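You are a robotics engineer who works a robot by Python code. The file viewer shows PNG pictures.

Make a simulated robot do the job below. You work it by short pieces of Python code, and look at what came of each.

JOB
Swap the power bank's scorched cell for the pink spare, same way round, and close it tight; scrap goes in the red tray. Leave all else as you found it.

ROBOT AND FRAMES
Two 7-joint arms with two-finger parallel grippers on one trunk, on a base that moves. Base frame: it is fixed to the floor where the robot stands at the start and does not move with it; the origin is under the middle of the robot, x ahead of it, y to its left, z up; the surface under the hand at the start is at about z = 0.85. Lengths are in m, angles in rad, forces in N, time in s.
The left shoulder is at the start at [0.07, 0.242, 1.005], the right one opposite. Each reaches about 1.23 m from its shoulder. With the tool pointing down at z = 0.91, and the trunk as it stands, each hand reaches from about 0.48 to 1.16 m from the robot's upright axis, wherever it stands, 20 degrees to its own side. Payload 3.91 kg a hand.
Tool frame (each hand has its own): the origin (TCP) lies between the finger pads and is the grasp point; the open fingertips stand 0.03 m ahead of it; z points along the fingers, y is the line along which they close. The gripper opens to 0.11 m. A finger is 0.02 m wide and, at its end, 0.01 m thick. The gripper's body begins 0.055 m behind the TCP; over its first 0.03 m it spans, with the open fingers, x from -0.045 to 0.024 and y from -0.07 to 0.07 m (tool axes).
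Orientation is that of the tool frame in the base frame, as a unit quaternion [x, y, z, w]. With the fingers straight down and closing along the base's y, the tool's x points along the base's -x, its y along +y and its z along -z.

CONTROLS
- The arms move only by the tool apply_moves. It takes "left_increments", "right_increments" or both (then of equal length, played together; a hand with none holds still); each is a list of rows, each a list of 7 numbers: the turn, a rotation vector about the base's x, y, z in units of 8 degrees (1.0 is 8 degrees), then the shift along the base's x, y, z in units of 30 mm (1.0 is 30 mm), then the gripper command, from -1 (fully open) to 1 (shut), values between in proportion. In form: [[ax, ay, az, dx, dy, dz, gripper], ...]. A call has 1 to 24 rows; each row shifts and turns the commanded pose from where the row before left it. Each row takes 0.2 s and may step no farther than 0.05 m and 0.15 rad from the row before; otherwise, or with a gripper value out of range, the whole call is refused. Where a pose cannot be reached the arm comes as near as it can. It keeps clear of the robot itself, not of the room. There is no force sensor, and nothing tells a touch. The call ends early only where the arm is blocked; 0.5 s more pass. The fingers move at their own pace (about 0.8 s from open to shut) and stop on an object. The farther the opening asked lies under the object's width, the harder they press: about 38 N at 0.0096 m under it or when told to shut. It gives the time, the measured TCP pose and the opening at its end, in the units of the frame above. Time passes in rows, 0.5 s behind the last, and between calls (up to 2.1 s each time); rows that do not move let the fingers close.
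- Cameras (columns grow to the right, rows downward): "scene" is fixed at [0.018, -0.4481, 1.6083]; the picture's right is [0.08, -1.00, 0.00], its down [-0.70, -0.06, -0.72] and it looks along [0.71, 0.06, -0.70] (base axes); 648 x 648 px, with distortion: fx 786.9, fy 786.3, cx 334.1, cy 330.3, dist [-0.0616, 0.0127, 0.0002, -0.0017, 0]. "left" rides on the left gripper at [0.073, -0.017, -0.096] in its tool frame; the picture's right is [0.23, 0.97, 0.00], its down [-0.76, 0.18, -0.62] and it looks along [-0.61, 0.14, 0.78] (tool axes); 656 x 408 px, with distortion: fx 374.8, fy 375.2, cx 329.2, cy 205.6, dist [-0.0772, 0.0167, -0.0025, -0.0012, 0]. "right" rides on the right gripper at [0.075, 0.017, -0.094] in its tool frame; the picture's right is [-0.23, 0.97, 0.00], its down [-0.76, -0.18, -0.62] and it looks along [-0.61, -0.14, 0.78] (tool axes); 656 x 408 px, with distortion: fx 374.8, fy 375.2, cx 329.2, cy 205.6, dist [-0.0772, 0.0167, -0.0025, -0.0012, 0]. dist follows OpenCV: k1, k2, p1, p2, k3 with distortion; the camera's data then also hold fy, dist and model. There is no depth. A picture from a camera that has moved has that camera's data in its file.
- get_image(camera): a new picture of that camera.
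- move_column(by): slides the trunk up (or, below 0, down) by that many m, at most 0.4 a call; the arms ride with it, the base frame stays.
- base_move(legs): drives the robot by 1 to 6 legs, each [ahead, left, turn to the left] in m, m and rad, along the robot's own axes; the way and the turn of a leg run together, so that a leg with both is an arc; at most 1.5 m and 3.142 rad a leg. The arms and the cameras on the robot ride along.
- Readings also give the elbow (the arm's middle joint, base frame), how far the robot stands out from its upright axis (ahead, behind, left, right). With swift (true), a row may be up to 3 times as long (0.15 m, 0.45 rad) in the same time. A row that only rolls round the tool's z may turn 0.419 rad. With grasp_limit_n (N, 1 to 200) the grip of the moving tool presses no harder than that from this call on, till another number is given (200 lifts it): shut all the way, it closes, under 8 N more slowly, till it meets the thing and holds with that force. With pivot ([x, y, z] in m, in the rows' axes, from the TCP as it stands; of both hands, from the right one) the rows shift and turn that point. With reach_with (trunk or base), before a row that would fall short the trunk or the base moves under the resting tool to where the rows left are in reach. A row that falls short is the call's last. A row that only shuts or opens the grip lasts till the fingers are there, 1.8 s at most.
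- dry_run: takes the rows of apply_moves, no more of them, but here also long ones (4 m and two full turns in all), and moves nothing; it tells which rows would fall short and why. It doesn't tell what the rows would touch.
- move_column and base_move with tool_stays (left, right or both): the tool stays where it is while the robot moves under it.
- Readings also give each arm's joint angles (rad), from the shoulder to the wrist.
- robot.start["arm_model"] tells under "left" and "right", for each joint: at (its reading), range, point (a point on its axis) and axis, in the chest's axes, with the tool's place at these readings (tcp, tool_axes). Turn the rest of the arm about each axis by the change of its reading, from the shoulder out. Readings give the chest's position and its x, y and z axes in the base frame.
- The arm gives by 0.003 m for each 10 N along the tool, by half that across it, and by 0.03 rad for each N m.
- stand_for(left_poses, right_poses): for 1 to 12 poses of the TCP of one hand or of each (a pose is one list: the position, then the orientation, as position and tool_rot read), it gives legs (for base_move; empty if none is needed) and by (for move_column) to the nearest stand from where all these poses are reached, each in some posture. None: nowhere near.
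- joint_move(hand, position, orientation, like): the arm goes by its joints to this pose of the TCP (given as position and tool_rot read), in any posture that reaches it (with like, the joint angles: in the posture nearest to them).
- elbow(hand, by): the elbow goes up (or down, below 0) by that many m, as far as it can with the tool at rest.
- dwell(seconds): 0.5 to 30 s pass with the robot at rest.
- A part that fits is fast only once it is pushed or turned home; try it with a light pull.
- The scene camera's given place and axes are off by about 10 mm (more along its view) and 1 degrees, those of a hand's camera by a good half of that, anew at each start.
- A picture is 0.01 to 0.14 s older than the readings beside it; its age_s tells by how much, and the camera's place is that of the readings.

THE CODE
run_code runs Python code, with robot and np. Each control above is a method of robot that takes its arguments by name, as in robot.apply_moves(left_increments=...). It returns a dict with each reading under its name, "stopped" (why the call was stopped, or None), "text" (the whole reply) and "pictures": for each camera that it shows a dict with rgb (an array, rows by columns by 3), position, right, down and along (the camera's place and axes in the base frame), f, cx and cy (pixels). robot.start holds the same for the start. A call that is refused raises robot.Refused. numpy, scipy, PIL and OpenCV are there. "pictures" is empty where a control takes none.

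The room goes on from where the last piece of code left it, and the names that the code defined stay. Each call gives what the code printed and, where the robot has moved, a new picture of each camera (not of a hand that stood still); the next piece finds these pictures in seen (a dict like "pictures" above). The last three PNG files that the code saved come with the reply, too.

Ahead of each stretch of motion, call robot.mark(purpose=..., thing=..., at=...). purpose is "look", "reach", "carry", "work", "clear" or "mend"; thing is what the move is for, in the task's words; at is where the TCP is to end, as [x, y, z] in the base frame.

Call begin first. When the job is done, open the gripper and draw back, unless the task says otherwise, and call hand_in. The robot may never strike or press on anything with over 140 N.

Request:
begin()

```text
The code runs in /workdir/runs/start0.
t: 0.0
left_position: [0.8858, -0.0591, 1.0666]
left_tool_rot: [0.0, 1.0, 0.001, 0.0]
left_width: 0.1101
left_joint angles: [1.752, 0.23, -1.347, 1.216, -1.497, 1.873, -2.126]
left_elbow: [0.5948, 0.3297, 1.1087]
right_position: [0.5101, -0.6257, 1.0888]
right_tool_rot: [0.0, 1.0, 0.0, 0.0]
right_width: 0.1099
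right_joint angles: [0.473, 1.628, 0.065, 1.972, -1.299, 2.033, -2.69]
right_elbow: [0.0883, -0.7807, 1.0516]
trunk travel left (down, up): [-0.45, 0.49]
robot x, y, heading: [0.0004, -0.0005, 0.001]
stands out: [0.948, 0.27, 0.418, 0.868]
chest position: [0.008, -0.0041, 1.0034]
chest axes: [[1.0, 0.0, -0.0084], [0.0, 1.0, 0.0045], [0.0084, -0.0045, 1.0]]
at 0 s; pictures: scene, right, left
```

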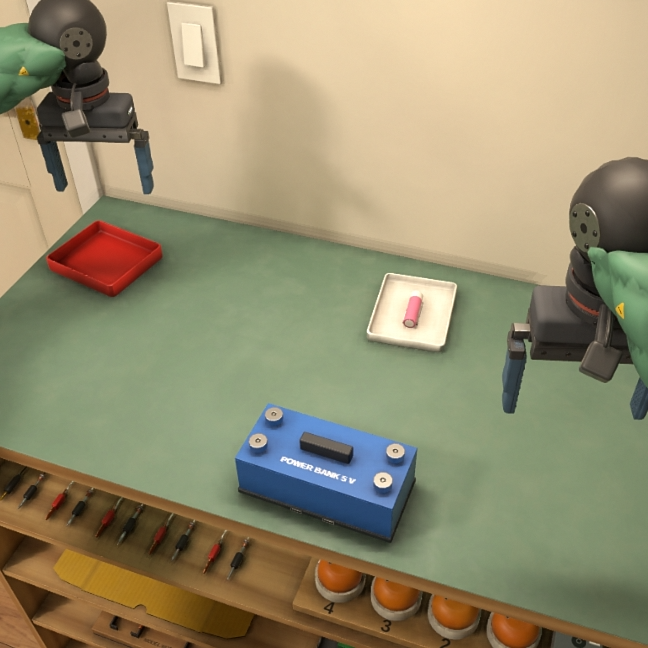

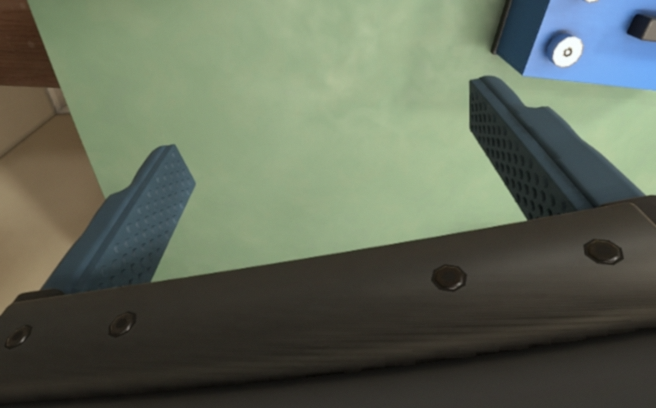

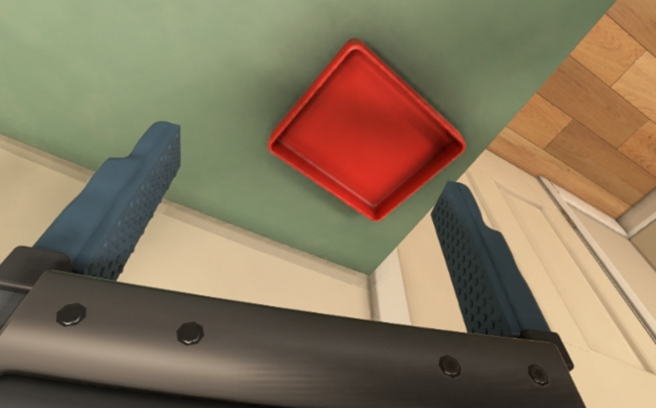

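```python
import numpy as np, cv2
from PIL import Image
s=robot.start
print(s.keys())
for k,v in s['pictures'].items():
    print(k,{a:(b if a!='rgb' else b.shape) for a,b in v.items()})
print(s['arm_model'])
print(s['text'])
def crop(img,x0,y0,x1,y1,k,name):
    c=cv2.resize(img[y0:y1,x0:x1],None,fx=k,fy=k,interpolation=cv2.INTER_CUBIC)
    Image.fromarray(c).save(name)
im=s['pictures']['scene']['rgb']
crop(im,220,385,440,555,5,'a.png')
crop(im,350,255,480,365,7,'b.png')
crop(s['pictures']['right']['rgb'],456,0,656,130,5,'c.png')
```

```text
dict_keys(['stopped', 'text', 't', 'left_position', 'left_tool_rot', 'left_width', 'left_joint angles', 'left_elbow', 'right_position', 'right_tool_rot', 'right_width', 'right_joint angles', 'right_elbow', 'trunk travel left (down, up)', 'robot x, y, heading', 'stands out', 'chest position', 'chest axes', 'pictures', 'arm_model'])
scene {'position': array([ 0.018 , -0.4481,  1.6083]), 'right': array([ 0.0839, -0.9965,  0.    ]), 'down': array([-0.6953, -0.0586, -0.7163]), 'along': array([ 0.7138,  0.0601, -0.6978]), 'f': 786.9, 'cx': 334.1, 'cy': 330.3, 'fy': 786.3, 'dist': array([-0.0616,  0.0127,  0.0002, -0.0017,  0.    ]), 'model': 'radial', 'age_s': 0.098, 'rgb': (648, 648, 3)}
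right {'position': array([ 0.4365, -0.6093,  1.182 ]), 'right': array([ 2.251e-01,  9.743e-01, -8.000e-04]), 'down': array([ 0.7626, -0.1756,  0.6225]), 'along': array([ 0.6064, -0.1408, -0.7826]), 'f': 374.8, 'cx': 329.2, 'cy': 205.6, 'fy': 375.2, 'dist': array([-0.0772,  0.0167, -0.0025, -0.0012,  0.    ]), 'model': 'radial', 'age_s': 0.035, 'rgb': (408, 656, 3)}
left {'position': array([ 0.8142, -0.075 ,  1.1588]), 'right': array([-0.2267,  0.9739,  0.002 ]), 'down': array([0.7625, 0.1762, 0.6226]), 'along': array([ 0.606 ,  0.1427, -0.7825]), 'f': 374.8, 'cx': 329.2, 'cy': 205.6, 'fy': 375.2, 'dist': array([-0.0772,  0.0167, -0.0025, -0.0012,  0.    ]), 'model': 'radial', 'age_s': 0.031, 'rgb': (408, 656, 3)}
{'left': {'at': [1.75214, 0.23091, -1.34652, 1.21562, -1.49749, 1.87274, -2.12564], 'range': [[-1.15192, 2.96706], [-0.40143, 2.56563], [-2.56563, 2.56563], [0.03491, 2.51327], [-2.86234, 2.86234], [-2.00713, 2.00713], [-3.00197, 3.00197]], 'point': [[0.0616, 0.1604, 0.0005], [0.0616, 0.2471, 0.0001], [0.2167, 0.2843, 0.0297], [0.5852, 0.336, 0.1087], [0.6958, 0.227, 0.1614], [0.865, -0.0476, 0.2672], [0.8659, -0.048, 0.2122]], 'axis': [[0.0, -1.0, 0.0045], [-0.1885, 0.0045, 0.9821], [-0.956, -0.2296, -0.1825], [0.2338, -0.2208, -0.9469], [-0.4985, 0.8089, -0.3117], [0.8497, 0.5273, 0.0095], [-0.016, 0.0077, 0.9998]], 'slides': [False, False, False, False, False, False, False], 'tcp': [0.868, -0.049, 0.0772], 'tool_axes': [[-0.9999, -0.0006, -0.016], [-0.0005, 1.0, -0.0077], [0.016, -0.0077, -0.9998]]}, 'right': {'at': [0.47246, 1.62874, 0.06493, 1.97152, -1.29852, 2.03401, -2.68973], 'range': [[-1.15192, 2.96706], [-0.40143, 2.56563], [-2.56563, 2.56563], [0.03491, 2.51327], [-2.86234, 2.86234], [-2.00713, 2.00713], [-3.00197, 3.00197]], 'point': [[0.0616, -0.1513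, 0.002], [0.0616, -0.2379, 0.0023], [0.0572, -0.3999, 0.0114], [0.0788, -0.7775, 0.0518], [0.2176, -0.7484, 0.1341], [0.4884, -0.6143, 0.2889], [0.4892, -0.6148, 0.2339]], 'axis': [[0.0, -1.0, 0.0045], [-0.8866, -0.0021, -0.4625], [-0.0268, -0.9981, 0.0559], [-0.5183, 0.0617, 0.853], [0.7975, 0.395, 0.4561], [-0.4368, 0.8994, -0.0153], [0.0161, -0.0091, -0.9998]], 'slides': [False, False, False, False, False, False, False], 'tcp': [0.4914, -0.616, 0.0989], 'tool_axes': [[-0.9999, -0.0004, -0.0161], [-0.0003, 1.0, -0.0092], [0.0161, -0.0091, -0.9998]]}}
t: 0.0
left_position: [0.8858, -0.0591, 1.0666]
left_tool_rot: [0.0, 1.0, 0.001, 0.0]
left_width: 0.1101
left_joint angles: [1.752, 0.23, -1.347, 1.216, -1.497, 1.873, -2.126]
left_elbow: [0.5948, 0.3297, 1.1087]
right_position: [0.5101, -0.6257, 1.0888]
right_tool_rot: [0.0, 1.0, 0.0, 0.0]
right_width: 0.1099
right_joint angles: [0.473, 1.628, 0.065, 1.972, -1.299, 2.033, -2.69]
right_elbow: [0.0883, -0.7807, 1.0516]
trunk travel left (down, up): [-0.45, 0.49]
robot x, y, heading: [0.0004, -0.0005, 0.001]
stands out: [0.948, 0.27, 0.418, 0.868]
chest position: [0.008, -0.0041, 1.0034]
chest axes: [[1.0, 0.0, -0.0084], [0.0, 1.0, 0.0045], [0.0084, -0.0045, 1.0]]
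at 0 s; pictures: a.png, b.png, c.png
```

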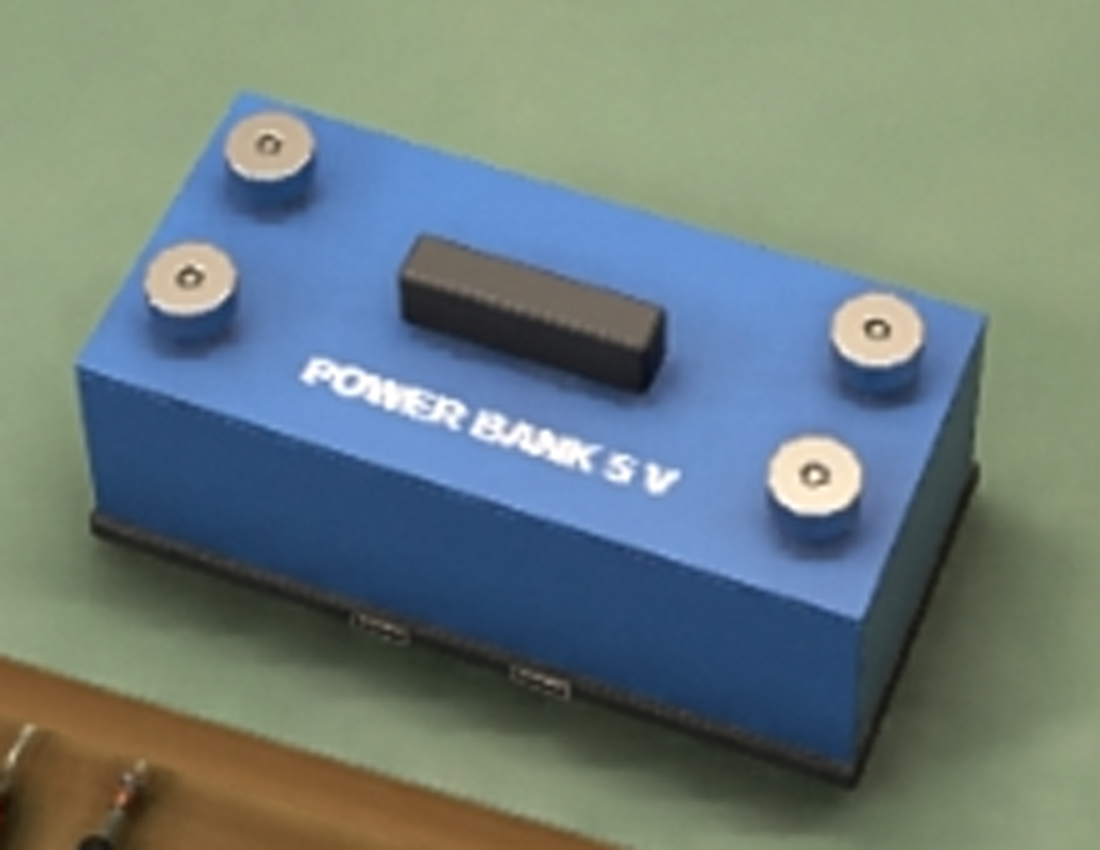

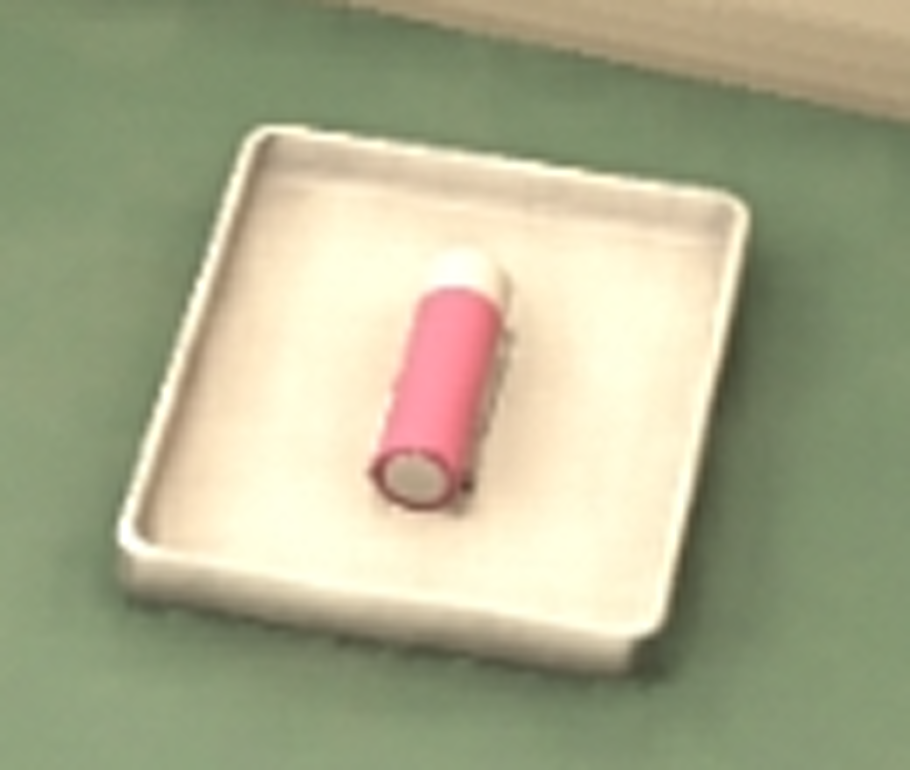

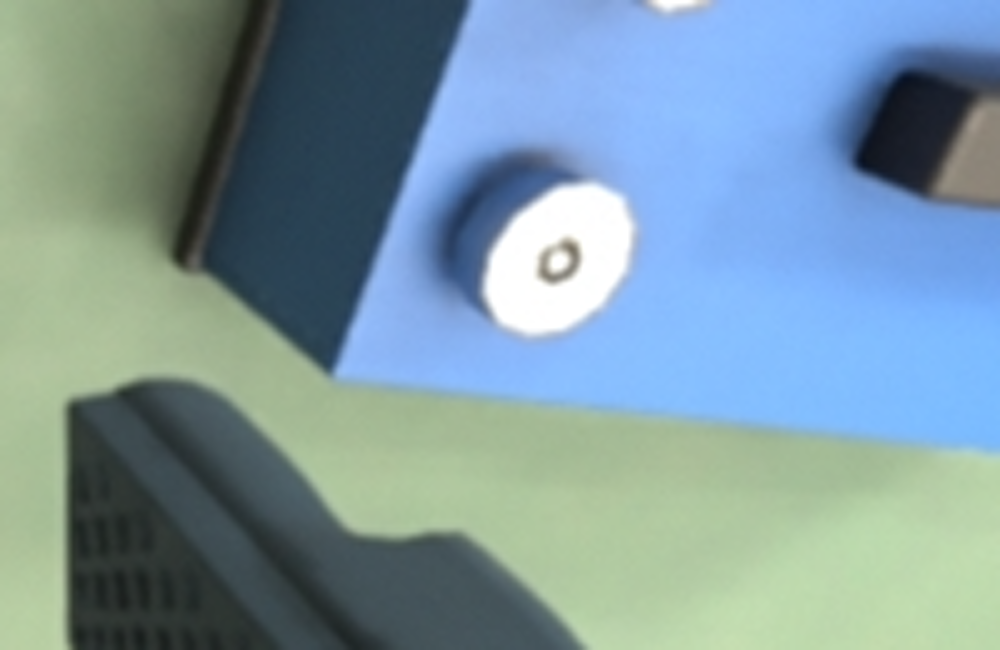

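```python
from scipy.spatial.transform import Rotation as Rot
from scipy.optimize import least_squares
np.set_printoptions(precision=4,suppress=True,linewidth=150)
def Kof(c): return np.array([[c['f'],0,c['cx']],[0,c.get('fy',c['f']),c['cy']],[0,0,1.]])
def Rof(c): return np.array([c['right'],c['down'],c['along']]).T
def ray(c,u,v):
    p=cv2.undistortPointsIter(np.array([[[u,v]]],float),Kof(c),np.array(c['dist'],float),None,None,(3,50,1e-9))[0,0]
    d=Rof(c)@np.array([p[0],p[1],1.]);return d/np.linalg.norm(d)
def onz(c,u,v,z):
    d=ray(c,u,v);o=np.array(c['position']);return o+d*(z-o[2])/d[2]
def proj(c,P):
    P=np.atleast_2d(P);q=(P-np.array(c['position']))@Rof(c)
    r,_=cv2.projectPoints(q.reshape(-1,1,3).astype(float),np.zeros(3),np.zeros(3),Kof(c),np.array(c['dist'],float))
    return r.reshape(-1,2)
def tri(obs):
    A=np.zeros((3,3));b=np.zeros(3)
    for c,u,v in obs:
        d=ray(c,u,v);M=np.eye(3)-np.outer(d,d);A+=M;b+=M@np.array(c['position'])
    P=np.linalg.solve(A,b)
    return P,[ (proj(c,P)[0]-[u,v]).round(1) for c,u,v in obs]
S0=s['pictures']['scene'];R0=s['pictures']['right'];L0=s['pictures']['left']
def a2(x,y): return (220+(x+.5)/5-.5,385+(y+.5)/5-.5)
def c2(x,y): return (456+(x+.5)/5-.5,(y+.5)/5-.5)
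print('nut far right',tri([(S0,*a2(877,330)),(R0,*c2(559,260))]))
print('top corner',tri([(S0,*a2(988,316)),(R0,*c2(333,376))]))
print('bot corner',tri([(S0,*a2(980,470)),(R0,*c2(185,265))]))
for z in(0.85,):
  print('base',[onz(S0,*a2(*p),z) for p in[(92,532),(853,786),(980,485)]])
for z in (0.91,0.92,0.93):
  print(z,'top',[onz(S0,*a2(*p),z) for p in[(77,364),(862,619),(988,316),(241,91)]])
  print(z,'nuts',[onz(S0,*a2(*p),z+.012) for p in[(190,277),(815,476),(877,330),(269,146)]])
print('cell',onz(S0,350+415/7,255+478/7,.862),onz(S0,350+468/7,255+275/7,.862))
print('red',[onz(S0,*p,.87) for p in [(47,260),(101,222),(162,245),(111,287)]])
print('red',[onz(L0,*p,.87) for p in [(355,39),(467,146),(377,221),(270,147)]])
```

```text
nut far right (array([ 0.5394, -0.4692,  0.9258]), [array([-0.9, -2.1]), array([-2.2, -2.9])])
top corner (array([ 0.5551, -0.4938,  0.9131]), [array([-1. , -2.2]), array([-2.3, -2.8])])
bot corner (array([ 0.5558, -0.4958,  0.8546]), [array([-1.4, -2.4]), array([-2.7, -2.7])])
base [array([ 0.5217, -0.2954,  0.85  ]), array([ 0.4705, -0.4713,  0.85  ]), array([ 0.5516, -0.4978,  0.85  ])]
0.91 top [array([ 0.5248, -0.2968,  0.91  ]), array([ 0.474 , -0.4699,  0.91  ]), array([ 0.5545, -0.4951,  0.91  ]), array([ 0.6054, -0.3213,  0.91  ])]
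0.91 nuts [array([ 0.5414, -0.32  ,  0.922 ]), array([ 0.5004, -0.4586,  0.922 ]), array([ 0.5395, -0.4704,  0.922 ]), array([ 0.5797, -0.3321,  0.922 ])]
0.92 top [array([ 0.5175, -0.299 ,  0.92  ]), array([ 0.4674, -0.4696,  0.92  ]), array([ 0.5468, -0.4945,  0.92  ]), array([ 0.597 , -0.3231,  0.92  ])]
0.92 nuts [array([ 0.5338, -0.3219,  0.932 ]), array([ 0.4934, -0.4584,  0.932 ]), array([ 0.5319, -0.47  ,  0.932 ]), array([ 0.5715, -0.3338,  0.932 ])]
0.93 top [array([ 0.5103, -0.3012,  0.93  ]), array([ 0.4609, -0.4693,  0.93  ]), array([ 0.5391, -0.4938,  0.93  ]), array([ 0.5886, -0.325 ,  0.93  ])]
0.93 nuts [array([ 0.5262, -0.3238,  0.942 ]), array([ 0.4863, -0.4583,  0.942 ]), array([ 0.5243, -0.4697,  0.942 ]), array([ 0.5634, -0.3355,  0.942 ])]
cell [ 0.8038 -0.4855  0.862 ] [ 0.8648 -0.4954  0.862 ]
red [array([0.8873, 0.0548, 0.87  ]), array([0.9864, 0.0019, 0.87  ]), array([ 0.9364, -0.1087,  0.87  ]), array([ 0.8351, -0.059 ,  0.87  ])]
red [array([ 0.8815, -0.0392,  0.87  ]), array([0.945 , 0.0813, 0.87  ]), array([1.0464, 0.0297, 0.87  ]), array([ 0.9857, -0.0878,  0.87  ])]
at 0 s; pictures: none, as the robot has not moved
```

```python
def pose(r,h='right'): return np.array(r[h+'_position']),Rot.from_quat(r[h+'_tool_rot'])
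def overlay(c,pts,box,k,name,col=(255,0,0)):
    x0,y0,x1,y1=box
    im=cv2.resize(c['rgb'][y0:y1,x0:x1],None,fx=k,fy=k,interpolation=cv2.INTER_CUBIC).copy()
    if len(pts):
      for u,v in proj(c,np.array(pts)):
        cv2.drawMarker(im,(int(round((u-x0+.5)*k-.5)),int(round((v-y0+.5)*k-.5))),col,cv2.MARKER_CROSS,9,1)
    if name: Image.fromarray(im).save(name)
    return im
def fpts(r,h):
    p,R=pose(r,h);w=r[h+'_width']/2
    return [p+R.apply([x,sy*w,z]) for sy in(-1,1) for x in(-.01,.01) for z in(0.03,0.0)]
a=overlay(R0,fpts(s,'right'),(90,120,230,280),5,None);b=overlay(R0,fpts(s,'right'),(440,55,580,215),5,None)
Image.fromarray(np.hstack([a,b])).save('a.png')
P=fpts(s,'right')+fpts(s,'left')
a=overlay(S0,P,(25,110,175,210),5,None);b=overlay(S0,P,(488,325,648,425),5,None)
Image.fromarray(np.hstack([a,b])).save('b.png')
a=overlay(L0,fpts(s,'left'),(70,100,210,260),5,None);b=overlay(L0,fpts(s,'left'),(410,160,550,320),5,None)
Image.fromarray(np.hstack([a,b])).save('c.png')
```

```text
at 0 s; pictures: a.png, b.png, c.png
```

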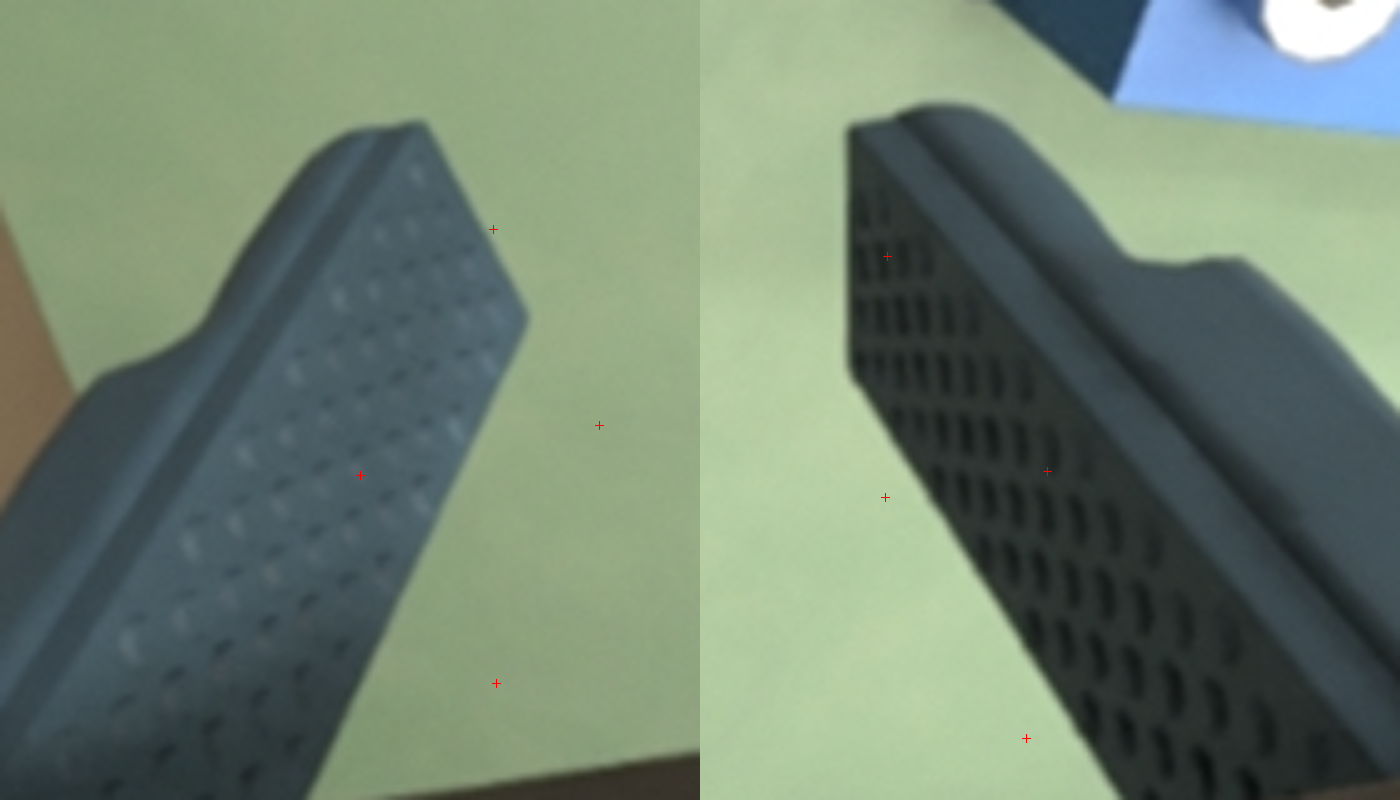

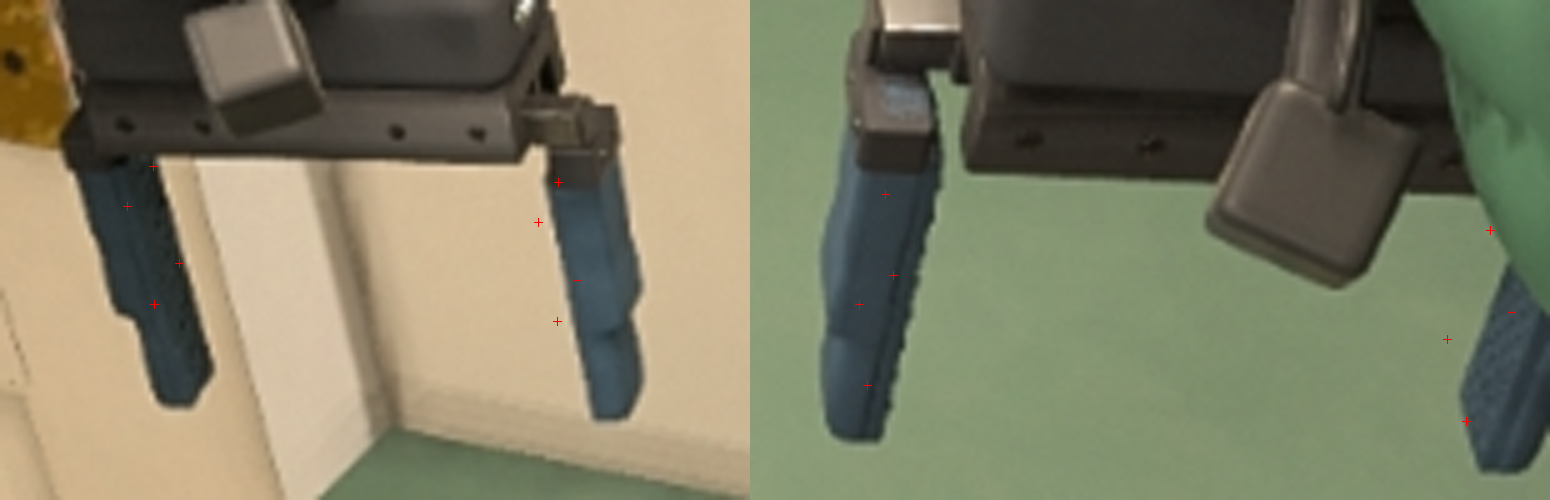

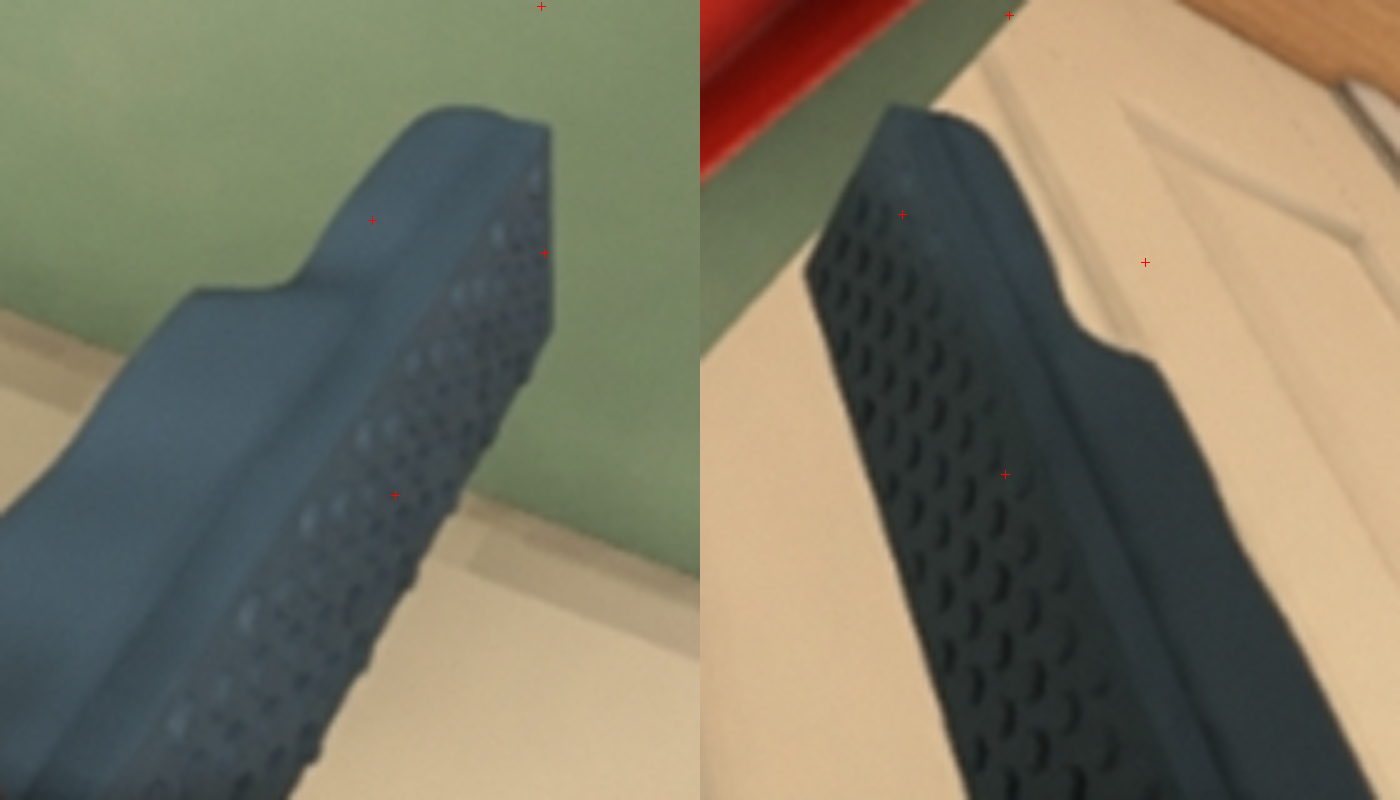

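```python
def cam_in_tool(r,h):
    c=r['pictures'][h];p,R=pose(r,h)
    return R.inv().apply(np.array(c['position'])-p), R.inv()*Rot.from_matrix(Rof(c))
CT={h:cam_in_tool(s,h) for h in('left','right')}
print({h:(CT[h][0],CT[h][1].as_matrix()) for h in CT})
CAL={k:np.zeros(6) for k in('scene','left','right')}
def cal(c,name,d=None):
    d=CAL[name] if d is None else d
    R=Rof(c);U,_,Vt=np.linalg.svd(R);R=U@Vt
    R2=R@Rot.from_rotvec(d[3:]).as_matrix()
    o=dict(c);o['position']=np.array(c['position'])+R@d[:3];o['right'],o['down'],o['along']=R2.T
    return o
def uc(x,y,x0,y0,k): return (x0+(x+.5)/k-.5,y0+(y+.5)/k-.5)
def tip(r,h,sx,sy):
    p,R=pose(r,h);return p+R.apply([sx*.01,sy*r[h+'_width']/2,.03])
FIX=[] # (cam,name,P,uv,sig)
OBS=[] # (cam,name,id,uv,sig)
for (sx,sy),uv in {(1,-1):uc(427,121,90,120,5),(-1,-1):uc(530,319,90,120,5),(1,1):uc(147,126,440,55,5),(-1,1):uc(150,372,440,55,5)}.items(): FIX.append((R0,'right',tip(s,'right',sx,sy),uv,1.5))
for (sx,sy),uv in {(1,-1):uc(551,127,70,100,5),(-1,-1):uc(553,328,70,100,5),(1,1):uc(191,104,410,160,5),(-1,1):uc(105,270,410,160,5)}.items(): FIX.append((L0,'left',tip(s,'left',sx,sy),uv,1.5))
for (h,sx,sy),uv in {('left',-1,1):uc(213,370,25,110,5),('left',1,1):uc(192,406,25,110,5),('left',1,-1):uc(592,418,25,110,5),('right',1,1):uc(134,441,488,325,5),('right',-1,-1):uc(711,400,488,325,5),('right',1,-1):uc(730,471,488,325,5)}.items(): FIX.append((S0,'scene',tip(s,h,sx,sy),uv,1.))
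OBS+=[(S0,'scene','nFR',a2(877,330),.5),(R0,'right','nFR',c2(559,260),.5),(S0,'scene','cFR',a2(988,316),.5),(R0,'right','cFR',c2(333,376),.5),(S0,'scene','bFR',a2(980,470),1),(R0,'right','bFR',c2(185,262),1)]
for i,(a,b) in enumerate(zip([(111,287),(47,260),(101,222),(162,245)],[(355,39),(467,146),(377,221),(270,147)])):
    OBS+=[(S0,'scene','red%d'%i,a,2),(L0,'left','red%d'%i,b,2)]
OBS+=[(S0,'scene','tc',(104,196),1.5),(L0,'left','tc',(371,275),1.5)]
def BA(show=True):
    ids=sorted({o[2] for o in OBS});names=['scene','left','right']
    P0=[tri([(cal(o[0],o[1]),*o[3]) for o in OBS if o[2]==i])[0] for i in ids]
    def f(x):
        D={n:x[6*i:6*i+6] for i,n in enumerate(names)};P=dict(zip(ids,x[18:].reshape(-1,3)));r=[]
        for c,n,X,uv,sg in FIX: r+=list((proj(cal(c,n,D[n]),X)[0]-uv)/sg)
        for c,n,i,uv,sg in OBS: r+=list((proj(cal(c,n,D[n]),P[i])[0]-uv)/sg)
        r+=list(D['scene']/[.01,.01,.02,.017,.017,.017])
        for n in names[1:]: r+=list(D[n]/[.006,.006,.008,.01,.01,.01])
        return np.array(r)
    x0=np.concatenate([CAL[n] for n in names]+P0)
    o=least_squares(f,x0,x_scale=.001)
    for i,n in enumerate(names): CAL[n]=o.x[6*i:6*i+6]
    P=dict(zip(ids,o.x[18:].reshape(-1,3)))
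    sd=np.sqrt(np.diag(np.linalg.inv(o.jac.T@o.jac)))
    if show:
        print(CAL);print('res',o.fun.round(1))
        for j,i in enumerate(ids): print(i,P[i],sd[18+3*j:21+3*j])
    return P
PT=BA()
Sc=cal(S0,'scene')
z=PT['nFR'][2]
print([onz(Sc,*a2(*p),z) for p in[(190,277),(815,476),(877,330),(269,146)]])
print([onz(Sc,*a2(*p),PT['cFR'][2]) for p in[(77,364),(862,619),(988,316),(241,91)]])
```

```text
{'left': (array([ 0.0716, -0.0157, -0.0922]), array([[ 0.2267, -0.7625, -0.606 ],
       [ 0.974 ,  0.1774,  0.1411],
       [-0.0001, -0.6222,  0.7828]])), 'right': (array([ 0.0736,  0.0164, -0.0932]), array([[-0.2251, -0.7626, -0.6064],
       [ 0.9743, -0.1756, -0.1408],
       [ 0.0008, -0.6225,  0.7826]]))}
{'scene': array([ 0.0025, -0.0005, -0.0103,  0.0184, -0.0091,  0.0124]), 'left': array([ 0.0053, -0.0053, -0.0135, -0.0011, -0.0035, -0.005 ]), 'right': array([ 0.0033,  0.0075,  0.0033, -0.0064,  0.0045,  0.0032])}
res [-0.5 -0.6  0.9  0.7 -0.1 -0.7 -0.3  0.6  0.1 -0.9  0.1  1.1  0.5 -0.9 -0.4  0.7  0.8 -0.7  0.2  0.1 -0.6  0.1  0.1  0.8 -0.2 -1.4  0.   0.6  0.2
  0.4  0.2  0.2 -0.1 -0.2 -0.1 -0.1 -0.1 -0.1 -0.1 -0.1 -0.1  0.  -0.   0.  -0.2 -0.  -0.1 -0.  -0.5  0.2 -0.3  0.1 -0.4  0.3 -0.2  0.1  0.1 -0.1
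  0.1 -0.   0.2 -0.  -0.5  1.1 -0.5  0.7  0.9 -0.9 -1.7 -0.1 -0.4 -0.5  0.6  1.2  0.4 -0.6  0.4  0.3]
bFR [ 0.5698 -0.4898  0.8554] [0.0035 0.0013 0.0059]
cFR [ 0.5692 -0.4883  0.914 ] [0.0026 0.0009 0.0038]
nFR [ 0.5532 -0.4634  0.9267] [0.0023 0.001  0.0034]
red0 [ 0.8694 -0.038   0.874 ] [0.0027 0.0019 0.0053]
red1 [0.9364 0.0874 0.8667] [0.0051 0.0048 0.0074]
red2 [1.0453 0.0353 0.863 ] [0.0122 0.006  0.0122]
red3 [ 0.9769 -0.0874  0.8717] [0.0054 0.002  0.0067]
tc [1.1471 0.0627 0.8469] [0.0226 0.0099 0.0179]
[array([ 0.5577, -0.3099,  0.9267]), array([ 0.5133, -0.4512,  0.9267]), array([ 0.5535, -0.4633,  0.9267]), array([ 0.5972, -0.3223,  0.9267])]
[array([ 0.5414, -0.2859,  0.914 ]), array([ 0.4865, -0.4625,  0.914 ]), array([ 0.569 , -0.4884,  0.914 ]), array([ 0.6246, -0.3109,  0.914 ])]
at 0 s; pictures: none, as the robot has not moved
```

```python
DOWN=Rot.from_quat([0,1,0,0])
def RY(yaw): return Rot.from_rotvec([0,0,yaw])*DOWN
def g_of(w): return float(np.clip(1-2*w/0.11,-1,1))
# commanded state: position, unwrapped yaw, opening
CMD={'right':np.array([*s['right_position'],0.,0.11]),'left':np.array([*s['left_position'],0.,0.11])}
U=np.deg2rad(8)
def plan(h,wps,start=None):
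    """wps: (x,y,z,yaw,width,nrows); None keeps"""
    cur=(CMD[h] if start is None else start).copy();rows=[]
    for wp in wps:
        t=np.array([cur[i] if wp[i] is None else wp[i] for i in range(5)],float);n=wp[5]
        for k in range(1,n+1):
            d=(t-cur)/n;w=cur[4]+(t[4]-cur[4])*k/n
            rows.append([0,0,d[3]/U,*(d[:3]/.03),g_of(w)])
        cur=t
    return [[float(x) for x in r] for r in rows],cur
LOG=[]
def yaw_of(R,near):
    m=(R*DOWN.inv()).as_matrix();y=np.arctan2(m[1,0],m[0,0]);return y+2*np.pi*np.round((near-y)/(2*np.pi))
def rep(r,h='right'):
    p,R=pose(r,h)
    print('t',r['t'],'stop',r['stopped'],h,'pos',p,'err',p-CMD[h][:3],'yaw %.3f (cmd %.3f)'%(yaw_of(R,CMD[h][3]),CMD[h][3]),'z-axis',R.apply([0,0,1]),'w',r[h+'_width'],'q',r[h+'_joint angles'])
def go(h,wps,**kw):
    rows,cur=plan(h,wps)
    for i in range(0,len(rows),24):
        r=robot.apply_moves(**{h+'_increments':rows[i:i+24]},**kw);LOG.append(r)
        if r['stopped']: print(r['text']);break
    CMD[h]=cur;rep(r,h);return r
def dry(h,wps):
    rows,cur=plan(h,wps);r=robot.dry_run(**{h+'_increments':rows});print(r['text']);return r
r=dry('right',[(.535,-.47,1.03,-1.6,.04,4),(.52,-.455,.99,-3.2,.04,4),(.513,-.451,.96,-4.8,.04,4),(.513,-.451,.945,-4.8,.04,1)])
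print(r.keys())
r=dry('right',[(.535,-.47,1.03,-1.6,.04,4),(.52,-.455,.99,-3.2,.04,4),(.513,-.451,.945,-4.8,.04,4),(.513,-.451,.945,-6.0,.04,12)])
```

```text
every row is in reach
dict_keys(['stopped', 'text', 'every row is in reach', 'pictures'])
right hand would fall short: row 24 (row 24: joint 2, 7 at its end (1 is at the shoulder); short by 0.003 m and 0.14 rad; another posture of the arm reaches the last pose; with reach_with the robot looks for a place from which the rows are in reach)
at 0 s; pictures: scene
```

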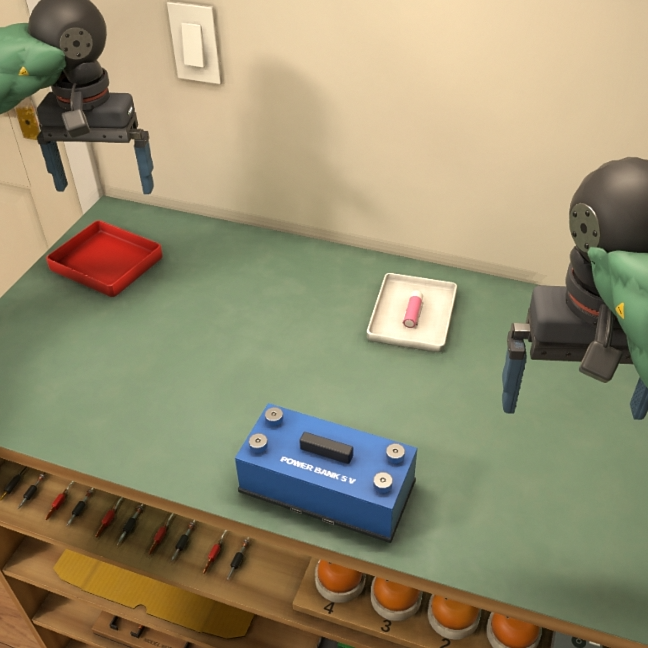

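```python
robot.mark(purpose="reach",thing="near right thumb nut of the power bank",at=[.513,-.451,.947])
r1=go('right',[(.525,-.455,1.04,-2.0,.05,14)])
print(r1['pictures'].keys())
print(cam_in_tool(r1,'right')[0])
```

```text
t 4.1 stop None right pos [ 0.5219 -0.4536  1.0421] err [-0.0031  0.0014  0.0021] yaw -2.001 (cmd -2.000) z-axis [-0.005  -0.0032 -1.    ] w 0.05 q [0.098, 2.272, 0.024, 2.192, -0.916, 1.288, -0.641]
dict_keys([])
Traceback (most recent call last):
  File "code6", line 5, in <module>
    print(cam_in_tool(r1,'right')[0])
          ~~~~~~~~~~~^^^^^^^^^^^^
  File "code4", line 3, in cam_in_tool
    c=r['pictures'][h];p,R=pose(r,h)
      ~~~~~~~~~~~~~^^^
KeyError: 'right'
at 4 s; pictures: scene, right
```

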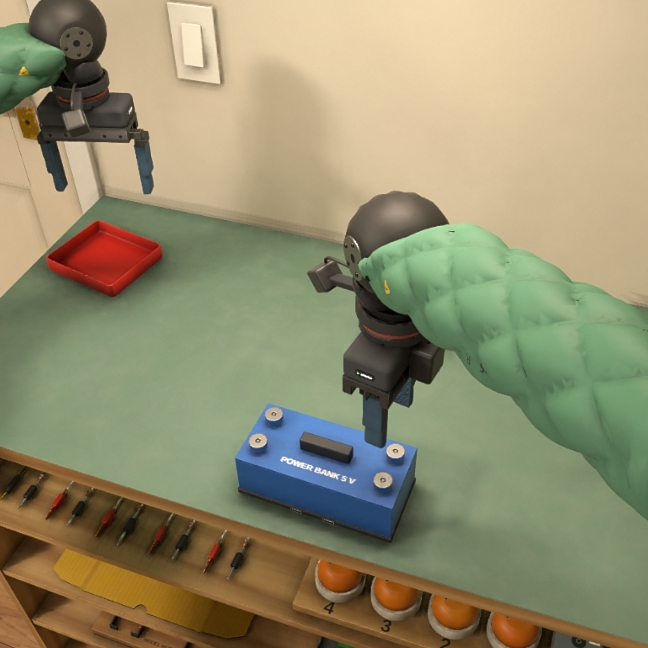

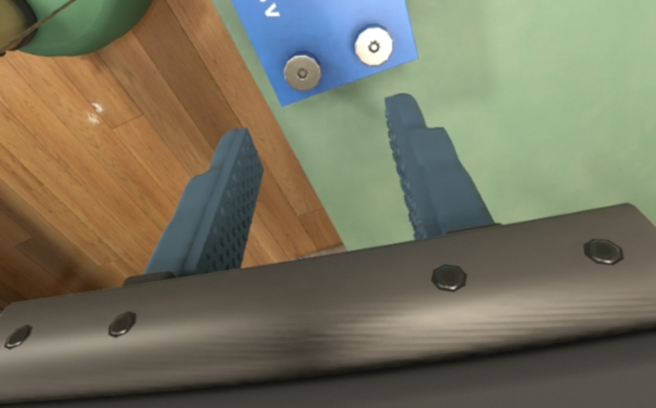

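```python
g=robot.get_image(camera='right');print(g.keys());print(g['text'])
print({k:v for k,v in g['pictures']['right'].items() if k!='rgb'})
print({k:v for k,v in seen['right'].items() if k!='rgb'})
print(r1['text'])
R1=g['pictures']['right'];S1=seen['scene']
p,R=pose(r1);print(R.inv().apply(R1['position']-p))
overlay(cal(R1,'right'),[PT['nFR'],PT['cFR']]+fpts(r1,'right'),(225,0,445,190),5,'a.png');
```

```text
dict_keys(['stopped', 'text', 'taken', 'pictures'])
taken
{'position': array([ 0.5711, -0.3938,  1.1341]), 'right': array([ 0.7891, -0.6143, -0.0017]), 'down': array([-0.4764, -0.6138,  0.6295]), 'along': array([-0.3877, -0.4959, -0.777 ]), 'f': 374.8, 'cx': 329.2, 'cy': 205.6, 'fy': 375.2, 'dist': array([-0.0772,  0.0167, -0.0025, -0.0012,  0.    ]), 'model': 'radial', 'age_s': 0.02}
{'position': array([ 0.5711, -0.3938,  1.1341]), 'right': array([ 0.7891, -0.6143, -0.0017]), 'down': array([-0.4764, -0.6138,  0.6295]), 'along': array([-0.3877, -0.4959, -0.777 ]), 'f': 374.8, 'cx': 329.2, 'cy': 205.6, 'fy': 375.2, 'dist': array([-0.0772,  0.0167, -0.0025, -0.0012,  0.    ]), 'model': 'radial', 'age_s': 0.02}
t: 4.1
left_position: [0.8856, -0.0592, 1.0668]
left_tool_rot: [0.0, 1.0, 0.001, -0.001]
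left_width: 0.1101
left_joint angles: [1.754, 0.227, -1.347, 1.211, -1.497, 1.876, -2.126]
left_elbow: [0.5954, 0.3292, 1.1096]
right_position: [0.5219, -0.4536, 1.0421]
right_tool_rot: [0.842, 0.54, -0.003, 0.0]
right_width: 0.05
right_joint angles: [0.098, 2.272, 0.024, 2.192, -0.916, 1.288, -0.641]
right_elbow: [0.0731, -0.6538, 1.3568]
right joints allow a turn about the tool's z of: [3.84, -2.618]
trunk travel left (down, up): [-0.45, 0.49]
robot x, y, heading: [0.0004, -0.0005, 0.001]
stands out: [0.948, 0.27, 0.418, 0.759]
chest position: [0.0088, -0.0033, 1.0022]
chest axes: [[1.0, 0.0001, -0.0083], [0.0, 1.0, 0.0033], [0.0083, -0.0033, 1.0]]
[ 0.0744  0.0195 -0.0924]
at 4 s; pictures: a.png
```

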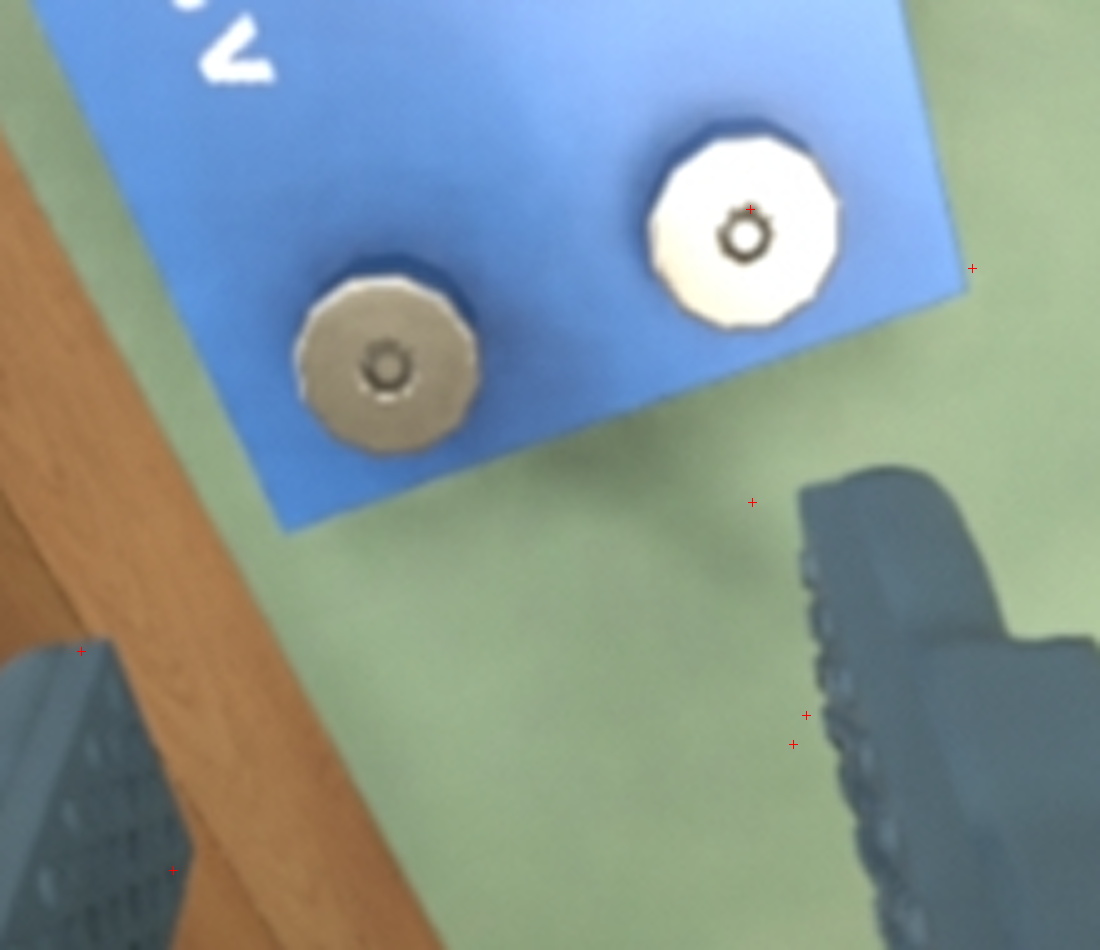

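```python
d=robot.dwell(seconds=0.5);rep(d)
for h in('left','right'):
    c=robot.get_image(camera=h)['pictures'][h];p,R=pose(d,h)
    print(h,p,c['position'],R.inv().apply(c['position']-p),(R.inv()*Rot.from_matrix(Rof(c))).as_matrix().T)
print(d['text'])
```

```text
t 4.6 stop None right pos [ 0.522  -0.4536  1.042 ] err [-0.003   0.0014  0.002 ] yaw -2.001 (cmd -2.000) z-axis [-0.005  -0.0032 -1.    ] w 0.05 q [0.098, 2.272, 0.024, 2.192, -0.916, 1.288, -0.641]
left [ 0.8857 -0.0593  1.0668] [ 0.8142 -0.0753  1.159 ] [ 0.0717 -0.0158 -0.0921] [[ 0.2268  0.9739 -0.0009]
 [-0.7618  0.1768 -0.6232]
 [-0.6068  0.142   0.782 ]]
right [ 0.522  -0.4536  1.042 ] [ 0.5712 -0.3938  1.134 ] [ 0.0744  0.0195 -0.0924] [[-0.2292  0.9734 -0.    ]
 [-0.7598 -0.1789 -0.6251]
 [-0.6085 -0.1432  0.7805]]
t: 4.6
left_position: [0.8857, -0.0593, 1.0668]
left_tool_rot: [0.0, 1.0, 0.001, -0.001]
left_width: 0.1101
left_joint angles: [1.754, 0.227, -1.347, 1.211, -1.497, 1.876, -2.126]
left_elbow: [0.5954, 0.3292, 1.1096]
right_position: [0.522, -0.4536, 1.042]
right_tool_rot: [0.842, 0.54, -0.003, 0.0]
right_width: 0.05
right_joint angles: [0.098, 2.272, 0.024, 2.192, -0.916, 1.288, -0.641]
right_elbow: [0.0731, -0.6538, 1.3568]
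trunk travel left (down, up): [-0.45, 0.49]
robot x, y, heading: [0.0004, -0.0005, 0.001]
stands out: [0.949, 0.27, 0.418, 0.759]
chest position: [0.0089, -0.0033, 1.0022]
chest axes: [[1.0, 0.0, -0.0084], [0.0, 1.0, 0.0033], [0.0084, -0.0033, 1.0]]
at 5 s; pictures: scene
```

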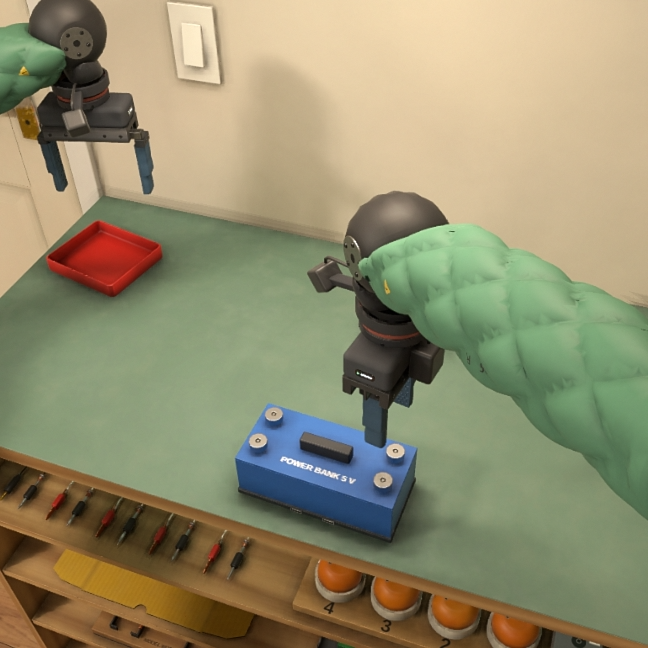

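```python
VIEWS=[]
def snap(r,h='right'):
    c=robot.get_image(camera=h)['pictures'][h];sc=robot.get_image(camera='scene')['pictures']['scene']
    v=dict(c=c,s=sc,r=r,h=h,cmd=CMD[h].copy());VIEWS.append(v)
    p,R=pose(r,h);print('view',len(VIEWS)-1,'cam in tool',R.inv().apply(c['position']-p));return v
VIEWS.append(dict(c=R0,s=S0,r=s,h='right',cmd=np.array([*s['right_position'],0,.11])))
VIEWS.append(dict(c=R1,s=S1,r=r1,h='right',cmd=CMD['right'].copy()))
r2=go('right',[(.518,-.447,1.005,-3.6,.04,11)]);v=snap(r2)
```

```text
t 7.4 stop None right pos [ 0.5159 -0.4458  1.0054] err [-0.0021  0.0012  0.0004] yaw -3.600 (cmd -3.600) z-axis [-0.0025  0.0068 -1.    ] w 0.0399 q [0.075, 2.313, -0.033, 2.244, -0.923, 1.173, 0.956]
view 2 cam in tool [ 0.0763  0.0174 -0.094 ]
at 7 s; pictures: scene, right
```

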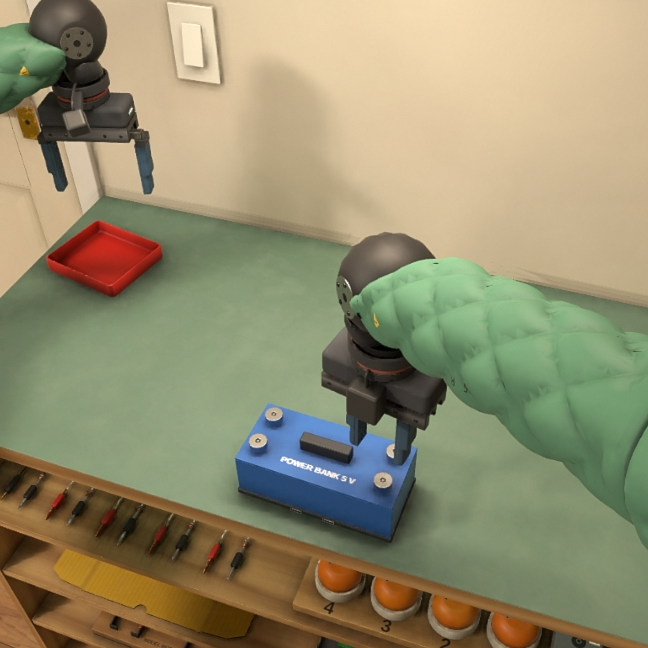

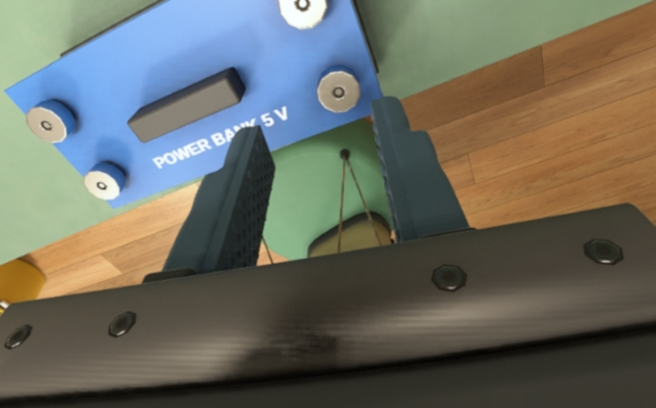

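```python
r3=go('right',[(.516,-.450,.975,-5.35,.036,12)]);v=snap(r3)
overlay(VIEWS[2]['c'],[],(0,0,400,215),4,'a.png');
overlay(VIEWS[3]['c'],[],(180,0,500,260),4,'b.png');
```

```text
t 10.3 stop None right pos [ 0.5137 -0.4494  0.9762] err [-0.0023  0.0006  0.0012] yaw -5.354 (cmd -5.350) z-axis [-0.0027  0.0009 -1.    ] w 0.0366 q [0.045, 2.349, -0.089, 2.269, -0.939, 1.082, 2.698]
view 3 cam in tool [ 0.0744  0.0182 -0.0929]
at 10 s; pictures: scene, right, a.png, b.png
```

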